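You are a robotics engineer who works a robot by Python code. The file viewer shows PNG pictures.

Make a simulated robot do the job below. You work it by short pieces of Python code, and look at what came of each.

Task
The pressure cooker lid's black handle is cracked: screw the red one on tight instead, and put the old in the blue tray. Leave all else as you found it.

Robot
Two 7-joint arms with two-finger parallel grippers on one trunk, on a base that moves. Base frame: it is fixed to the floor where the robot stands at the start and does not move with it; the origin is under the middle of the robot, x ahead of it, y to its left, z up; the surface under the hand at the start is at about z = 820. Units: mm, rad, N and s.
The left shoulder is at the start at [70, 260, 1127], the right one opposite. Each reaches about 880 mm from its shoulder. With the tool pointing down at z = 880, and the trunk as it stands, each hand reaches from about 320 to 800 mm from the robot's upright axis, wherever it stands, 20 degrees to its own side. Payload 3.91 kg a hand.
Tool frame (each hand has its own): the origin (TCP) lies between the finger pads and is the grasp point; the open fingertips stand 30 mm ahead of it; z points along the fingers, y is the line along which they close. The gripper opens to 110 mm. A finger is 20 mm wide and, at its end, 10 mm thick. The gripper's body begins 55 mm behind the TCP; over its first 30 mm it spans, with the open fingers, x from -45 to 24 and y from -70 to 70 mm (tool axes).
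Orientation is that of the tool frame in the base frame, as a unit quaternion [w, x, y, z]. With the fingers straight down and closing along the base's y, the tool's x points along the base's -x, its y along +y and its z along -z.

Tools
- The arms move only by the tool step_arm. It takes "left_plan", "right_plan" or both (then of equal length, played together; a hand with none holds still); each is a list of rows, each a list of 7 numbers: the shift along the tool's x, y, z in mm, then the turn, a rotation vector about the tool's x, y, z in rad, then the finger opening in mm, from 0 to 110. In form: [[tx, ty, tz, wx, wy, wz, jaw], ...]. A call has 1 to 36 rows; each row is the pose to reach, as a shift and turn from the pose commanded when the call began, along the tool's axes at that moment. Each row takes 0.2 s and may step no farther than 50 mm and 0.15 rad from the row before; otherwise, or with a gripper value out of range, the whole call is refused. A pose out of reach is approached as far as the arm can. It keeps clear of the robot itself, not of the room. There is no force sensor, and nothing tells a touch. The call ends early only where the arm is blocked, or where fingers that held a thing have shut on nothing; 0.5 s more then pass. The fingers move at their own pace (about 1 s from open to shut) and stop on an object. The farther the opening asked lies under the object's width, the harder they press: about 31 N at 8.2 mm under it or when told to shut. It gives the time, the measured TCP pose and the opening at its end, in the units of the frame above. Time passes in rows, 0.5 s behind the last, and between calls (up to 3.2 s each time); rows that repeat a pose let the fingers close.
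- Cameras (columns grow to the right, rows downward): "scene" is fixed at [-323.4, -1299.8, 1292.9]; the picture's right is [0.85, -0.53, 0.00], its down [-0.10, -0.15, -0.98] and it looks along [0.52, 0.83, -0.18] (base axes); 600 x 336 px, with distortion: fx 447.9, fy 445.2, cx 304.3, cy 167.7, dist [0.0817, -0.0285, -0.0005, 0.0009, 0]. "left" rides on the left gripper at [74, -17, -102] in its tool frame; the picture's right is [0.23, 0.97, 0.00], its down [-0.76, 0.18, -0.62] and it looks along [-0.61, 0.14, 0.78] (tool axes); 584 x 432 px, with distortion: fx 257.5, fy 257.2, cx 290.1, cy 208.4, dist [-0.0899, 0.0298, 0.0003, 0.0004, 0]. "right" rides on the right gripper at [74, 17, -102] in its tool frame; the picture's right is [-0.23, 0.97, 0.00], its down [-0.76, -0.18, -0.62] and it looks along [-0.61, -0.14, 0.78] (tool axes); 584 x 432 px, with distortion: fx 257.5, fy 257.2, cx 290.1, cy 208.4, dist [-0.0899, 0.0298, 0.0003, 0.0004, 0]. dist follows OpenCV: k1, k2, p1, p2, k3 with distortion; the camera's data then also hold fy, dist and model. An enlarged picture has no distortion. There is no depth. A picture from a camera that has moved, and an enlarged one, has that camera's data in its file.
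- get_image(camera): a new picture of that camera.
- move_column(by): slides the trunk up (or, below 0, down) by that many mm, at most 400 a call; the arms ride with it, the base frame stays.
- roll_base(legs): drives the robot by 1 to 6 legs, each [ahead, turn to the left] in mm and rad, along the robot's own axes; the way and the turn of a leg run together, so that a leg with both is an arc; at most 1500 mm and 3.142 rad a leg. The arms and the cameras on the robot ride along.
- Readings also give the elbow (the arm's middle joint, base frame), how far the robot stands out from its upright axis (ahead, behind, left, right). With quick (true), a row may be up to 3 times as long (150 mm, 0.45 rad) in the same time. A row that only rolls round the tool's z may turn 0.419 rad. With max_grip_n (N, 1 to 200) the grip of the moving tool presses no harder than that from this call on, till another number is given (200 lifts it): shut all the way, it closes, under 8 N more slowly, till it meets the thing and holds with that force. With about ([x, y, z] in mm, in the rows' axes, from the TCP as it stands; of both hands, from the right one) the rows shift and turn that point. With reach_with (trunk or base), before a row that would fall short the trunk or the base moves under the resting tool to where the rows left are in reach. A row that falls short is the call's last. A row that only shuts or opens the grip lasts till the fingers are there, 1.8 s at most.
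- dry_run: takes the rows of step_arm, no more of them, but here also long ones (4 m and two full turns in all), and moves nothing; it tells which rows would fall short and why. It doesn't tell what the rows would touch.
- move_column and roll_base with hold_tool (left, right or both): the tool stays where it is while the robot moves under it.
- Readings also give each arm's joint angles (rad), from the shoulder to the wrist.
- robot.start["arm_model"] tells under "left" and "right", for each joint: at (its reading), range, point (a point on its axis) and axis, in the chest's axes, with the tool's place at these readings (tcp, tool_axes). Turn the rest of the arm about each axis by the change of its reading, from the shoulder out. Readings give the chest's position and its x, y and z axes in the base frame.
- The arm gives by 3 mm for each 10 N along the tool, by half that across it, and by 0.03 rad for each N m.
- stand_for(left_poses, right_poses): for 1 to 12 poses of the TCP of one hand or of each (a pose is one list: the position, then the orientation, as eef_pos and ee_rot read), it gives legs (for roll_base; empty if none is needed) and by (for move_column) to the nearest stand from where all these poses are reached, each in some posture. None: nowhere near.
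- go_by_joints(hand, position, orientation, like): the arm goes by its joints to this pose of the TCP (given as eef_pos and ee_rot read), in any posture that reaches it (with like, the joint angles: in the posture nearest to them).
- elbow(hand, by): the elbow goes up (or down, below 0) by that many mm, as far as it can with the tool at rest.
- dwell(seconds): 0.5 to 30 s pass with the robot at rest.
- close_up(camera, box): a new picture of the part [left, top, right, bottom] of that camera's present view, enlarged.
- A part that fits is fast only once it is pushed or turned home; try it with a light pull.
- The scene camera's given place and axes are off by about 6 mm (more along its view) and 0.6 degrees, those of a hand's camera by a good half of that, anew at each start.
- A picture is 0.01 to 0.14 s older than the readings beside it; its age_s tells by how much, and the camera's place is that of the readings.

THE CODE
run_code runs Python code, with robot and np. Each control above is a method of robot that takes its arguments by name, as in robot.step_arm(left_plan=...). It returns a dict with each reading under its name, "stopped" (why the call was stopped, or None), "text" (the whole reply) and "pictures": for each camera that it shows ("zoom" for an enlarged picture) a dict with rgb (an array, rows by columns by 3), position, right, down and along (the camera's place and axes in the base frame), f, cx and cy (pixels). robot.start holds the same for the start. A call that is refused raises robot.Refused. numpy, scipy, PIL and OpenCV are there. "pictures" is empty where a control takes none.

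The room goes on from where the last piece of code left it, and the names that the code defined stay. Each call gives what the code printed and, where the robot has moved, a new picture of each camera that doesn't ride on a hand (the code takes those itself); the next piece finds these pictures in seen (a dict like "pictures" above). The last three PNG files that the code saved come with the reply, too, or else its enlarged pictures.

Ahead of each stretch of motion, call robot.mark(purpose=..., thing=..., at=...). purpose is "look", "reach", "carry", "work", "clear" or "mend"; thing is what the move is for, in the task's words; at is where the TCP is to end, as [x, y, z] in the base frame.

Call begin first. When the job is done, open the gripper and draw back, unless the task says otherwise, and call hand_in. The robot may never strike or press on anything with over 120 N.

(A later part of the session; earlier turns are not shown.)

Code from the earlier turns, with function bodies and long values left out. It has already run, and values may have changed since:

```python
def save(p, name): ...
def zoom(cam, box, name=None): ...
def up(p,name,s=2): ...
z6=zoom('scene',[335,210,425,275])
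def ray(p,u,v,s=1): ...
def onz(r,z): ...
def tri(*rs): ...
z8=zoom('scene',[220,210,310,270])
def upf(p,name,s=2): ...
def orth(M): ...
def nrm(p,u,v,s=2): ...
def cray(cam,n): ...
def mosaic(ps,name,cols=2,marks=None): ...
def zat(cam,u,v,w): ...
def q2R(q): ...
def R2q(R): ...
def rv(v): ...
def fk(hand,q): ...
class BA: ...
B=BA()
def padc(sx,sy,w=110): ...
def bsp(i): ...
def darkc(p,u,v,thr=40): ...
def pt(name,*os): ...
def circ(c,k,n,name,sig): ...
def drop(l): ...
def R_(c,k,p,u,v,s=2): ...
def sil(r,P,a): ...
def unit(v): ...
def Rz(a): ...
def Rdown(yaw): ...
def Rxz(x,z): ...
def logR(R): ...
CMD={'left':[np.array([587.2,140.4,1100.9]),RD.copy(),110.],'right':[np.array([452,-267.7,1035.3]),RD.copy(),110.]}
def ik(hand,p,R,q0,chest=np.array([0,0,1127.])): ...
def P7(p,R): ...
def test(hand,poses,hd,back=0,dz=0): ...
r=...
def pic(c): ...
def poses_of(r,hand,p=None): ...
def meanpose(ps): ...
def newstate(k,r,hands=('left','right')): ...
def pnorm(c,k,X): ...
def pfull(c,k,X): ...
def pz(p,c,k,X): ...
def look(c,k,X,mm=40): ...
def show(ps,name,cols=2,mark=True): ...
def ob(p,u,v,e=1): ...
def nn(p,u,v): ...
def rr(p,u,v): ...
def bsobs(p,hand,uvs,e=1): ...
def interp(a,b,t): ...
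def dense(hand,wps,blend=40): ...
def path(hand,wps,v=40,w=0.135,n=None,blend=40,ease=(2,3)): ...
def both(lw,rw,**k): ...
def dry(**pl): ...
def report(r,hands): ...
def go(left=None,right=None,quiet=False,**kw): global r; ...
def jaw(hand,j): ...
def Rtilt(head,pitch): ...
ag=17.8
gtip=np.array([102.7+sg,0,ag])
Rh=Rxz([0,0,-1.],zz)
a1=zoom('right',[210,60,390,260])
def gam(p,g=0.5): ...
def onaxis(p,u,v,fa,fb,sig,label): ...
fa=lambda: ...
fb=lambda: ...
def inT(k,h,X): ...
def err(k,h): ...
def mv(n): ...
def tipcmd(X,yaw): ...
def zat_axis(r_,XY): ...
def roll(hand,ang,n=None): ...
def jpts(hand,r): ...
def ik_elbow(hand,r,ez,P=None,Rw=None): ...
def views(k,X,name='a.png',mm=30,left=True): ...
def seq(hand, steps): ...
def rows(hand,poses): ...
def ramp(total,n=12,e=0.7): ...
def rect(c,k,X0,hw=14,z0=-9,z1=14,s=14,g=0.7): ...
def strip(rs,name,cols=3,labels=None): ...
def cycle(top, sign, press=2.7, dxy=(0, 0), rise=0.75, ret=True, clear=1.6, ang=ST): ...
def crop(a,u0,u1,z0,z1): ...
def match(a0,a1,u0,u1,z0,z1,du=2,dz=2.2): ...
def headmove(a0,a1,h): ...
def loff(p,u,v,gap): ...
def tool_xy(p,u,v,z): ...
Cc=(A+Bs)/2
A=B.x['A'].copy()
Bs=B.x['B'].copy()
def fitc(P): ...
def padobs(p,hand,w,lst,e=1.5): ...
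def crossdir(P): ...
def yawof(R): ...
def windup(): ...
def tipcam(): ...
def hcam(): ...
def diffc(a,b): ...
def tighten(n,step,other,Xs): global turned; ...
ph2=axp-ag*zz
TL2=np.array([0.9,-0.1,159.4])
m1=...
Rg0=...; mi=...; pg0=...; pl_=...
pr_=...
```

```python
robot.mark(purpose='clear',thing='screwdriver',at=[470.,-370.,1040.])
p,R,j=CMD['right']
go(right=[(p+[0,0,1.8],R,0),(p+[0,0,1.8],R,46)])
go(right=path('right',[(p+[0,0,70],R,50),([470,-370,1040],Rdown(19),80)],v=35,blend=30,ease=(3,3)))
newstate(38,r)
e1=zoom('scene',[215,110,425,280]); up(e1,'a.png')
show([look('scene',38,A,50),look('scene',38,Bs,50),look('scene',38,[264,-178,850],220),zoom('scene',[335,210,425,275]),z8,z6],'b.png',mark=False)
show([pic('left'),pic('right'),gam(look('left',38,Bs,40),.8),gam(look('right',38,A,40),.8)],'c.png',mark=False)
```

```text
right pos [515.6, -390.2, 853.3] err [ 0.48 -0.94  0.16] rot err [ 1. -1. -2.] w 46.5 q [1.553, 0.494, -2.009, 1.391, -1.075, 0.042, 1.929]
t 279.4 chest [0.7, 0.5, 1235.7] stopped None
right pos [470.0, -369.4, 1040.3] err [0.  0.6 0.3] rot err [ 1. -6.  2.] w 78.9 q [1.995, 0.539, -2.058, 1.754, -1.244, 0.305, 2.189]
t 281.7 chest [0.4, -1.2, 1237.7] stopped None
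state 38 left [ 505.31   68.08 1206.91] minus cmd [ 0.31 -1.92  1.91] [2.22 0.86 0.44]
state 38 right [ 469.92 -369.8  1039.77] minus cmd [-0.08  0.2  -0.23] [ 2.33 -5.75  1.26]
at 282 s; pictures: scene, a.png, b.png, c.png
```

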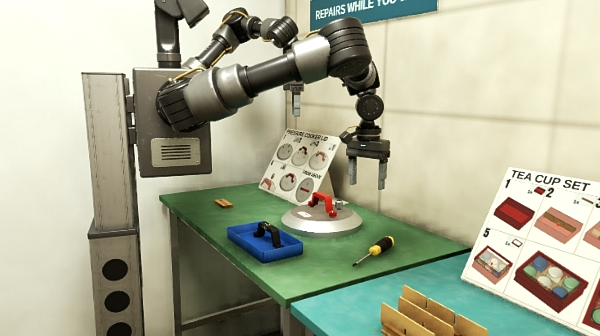

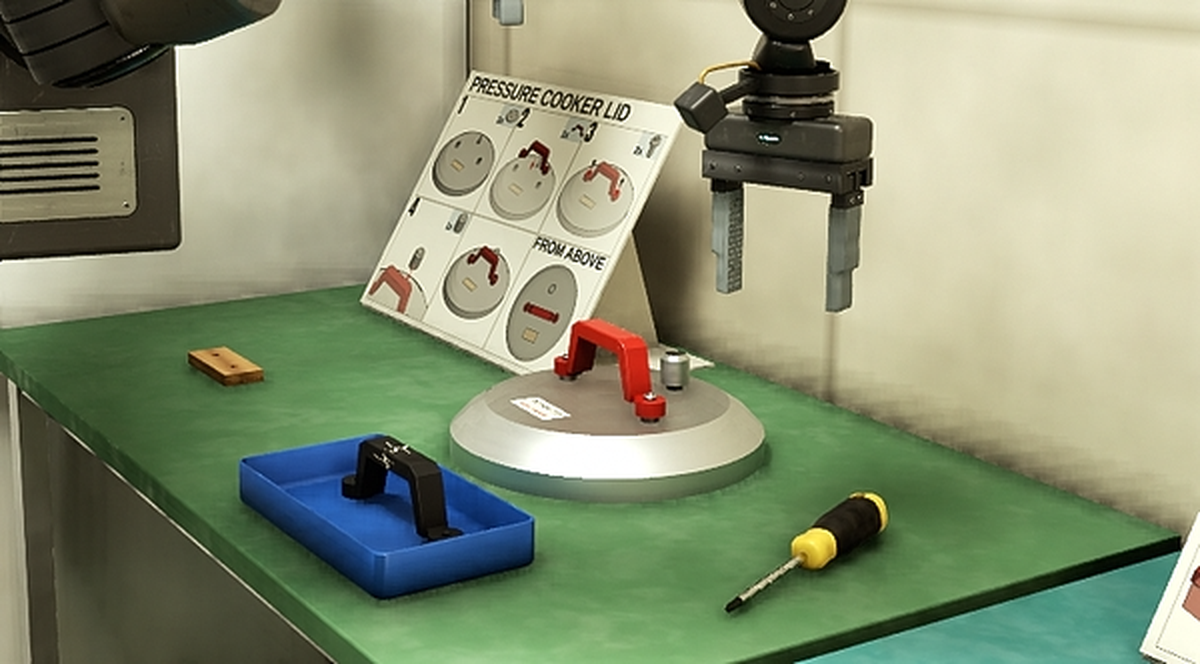

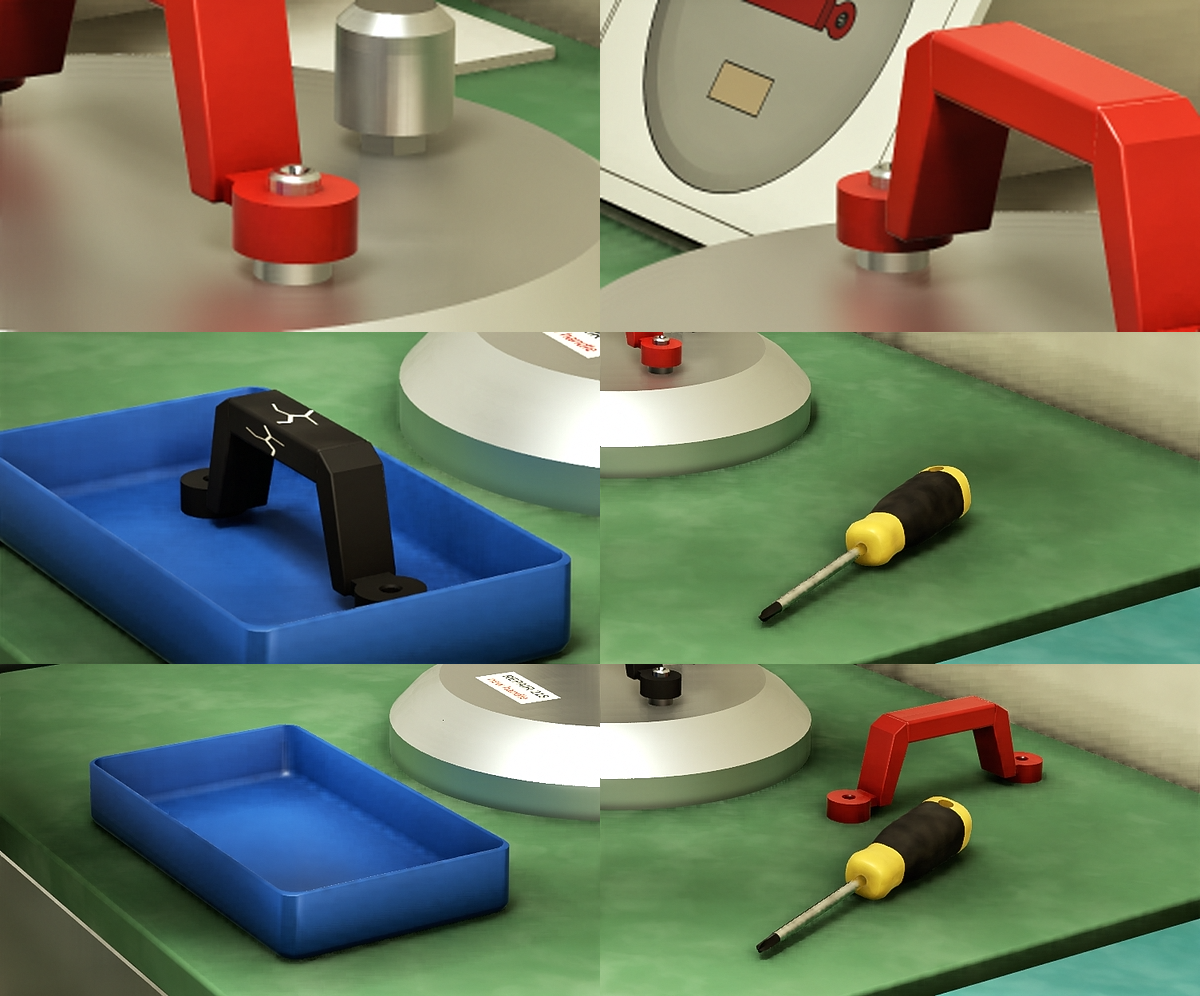

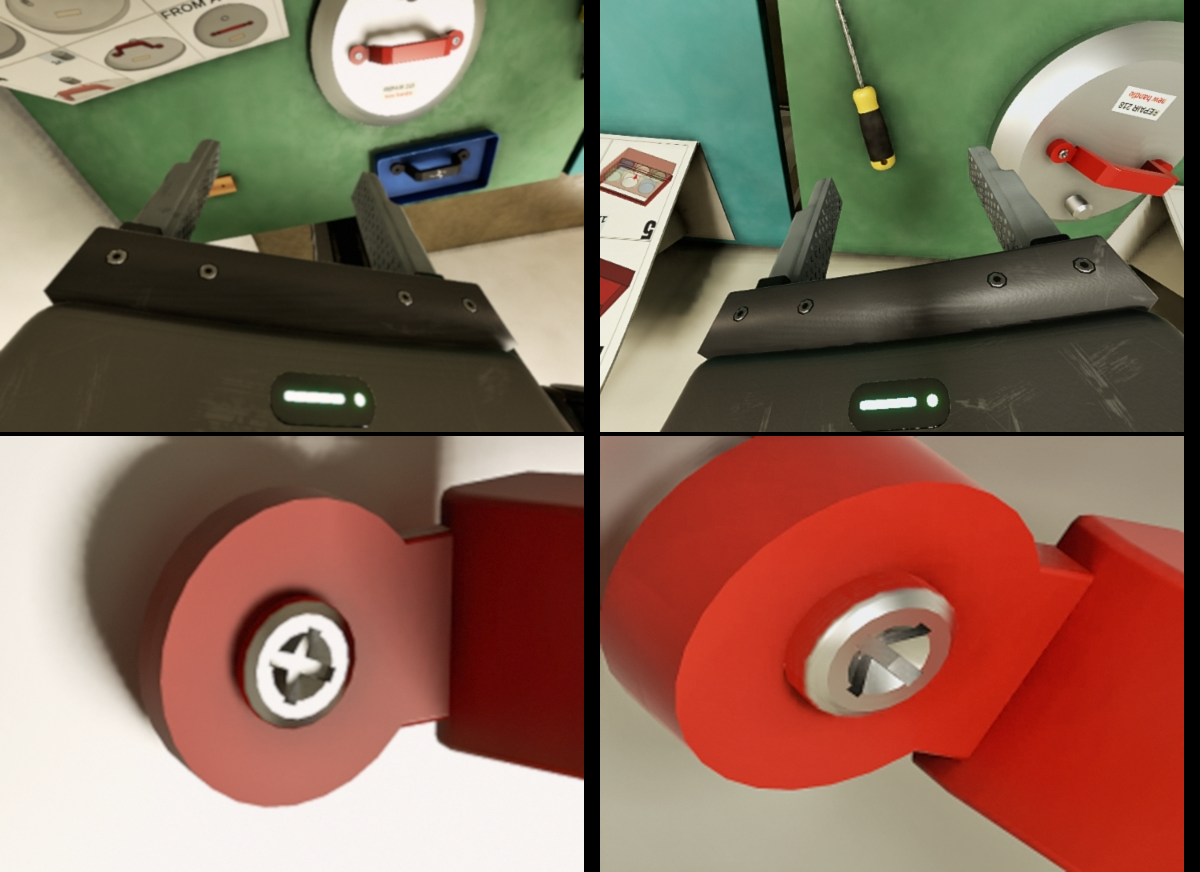

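Request:
hand_in()

```text
Handed in.
```

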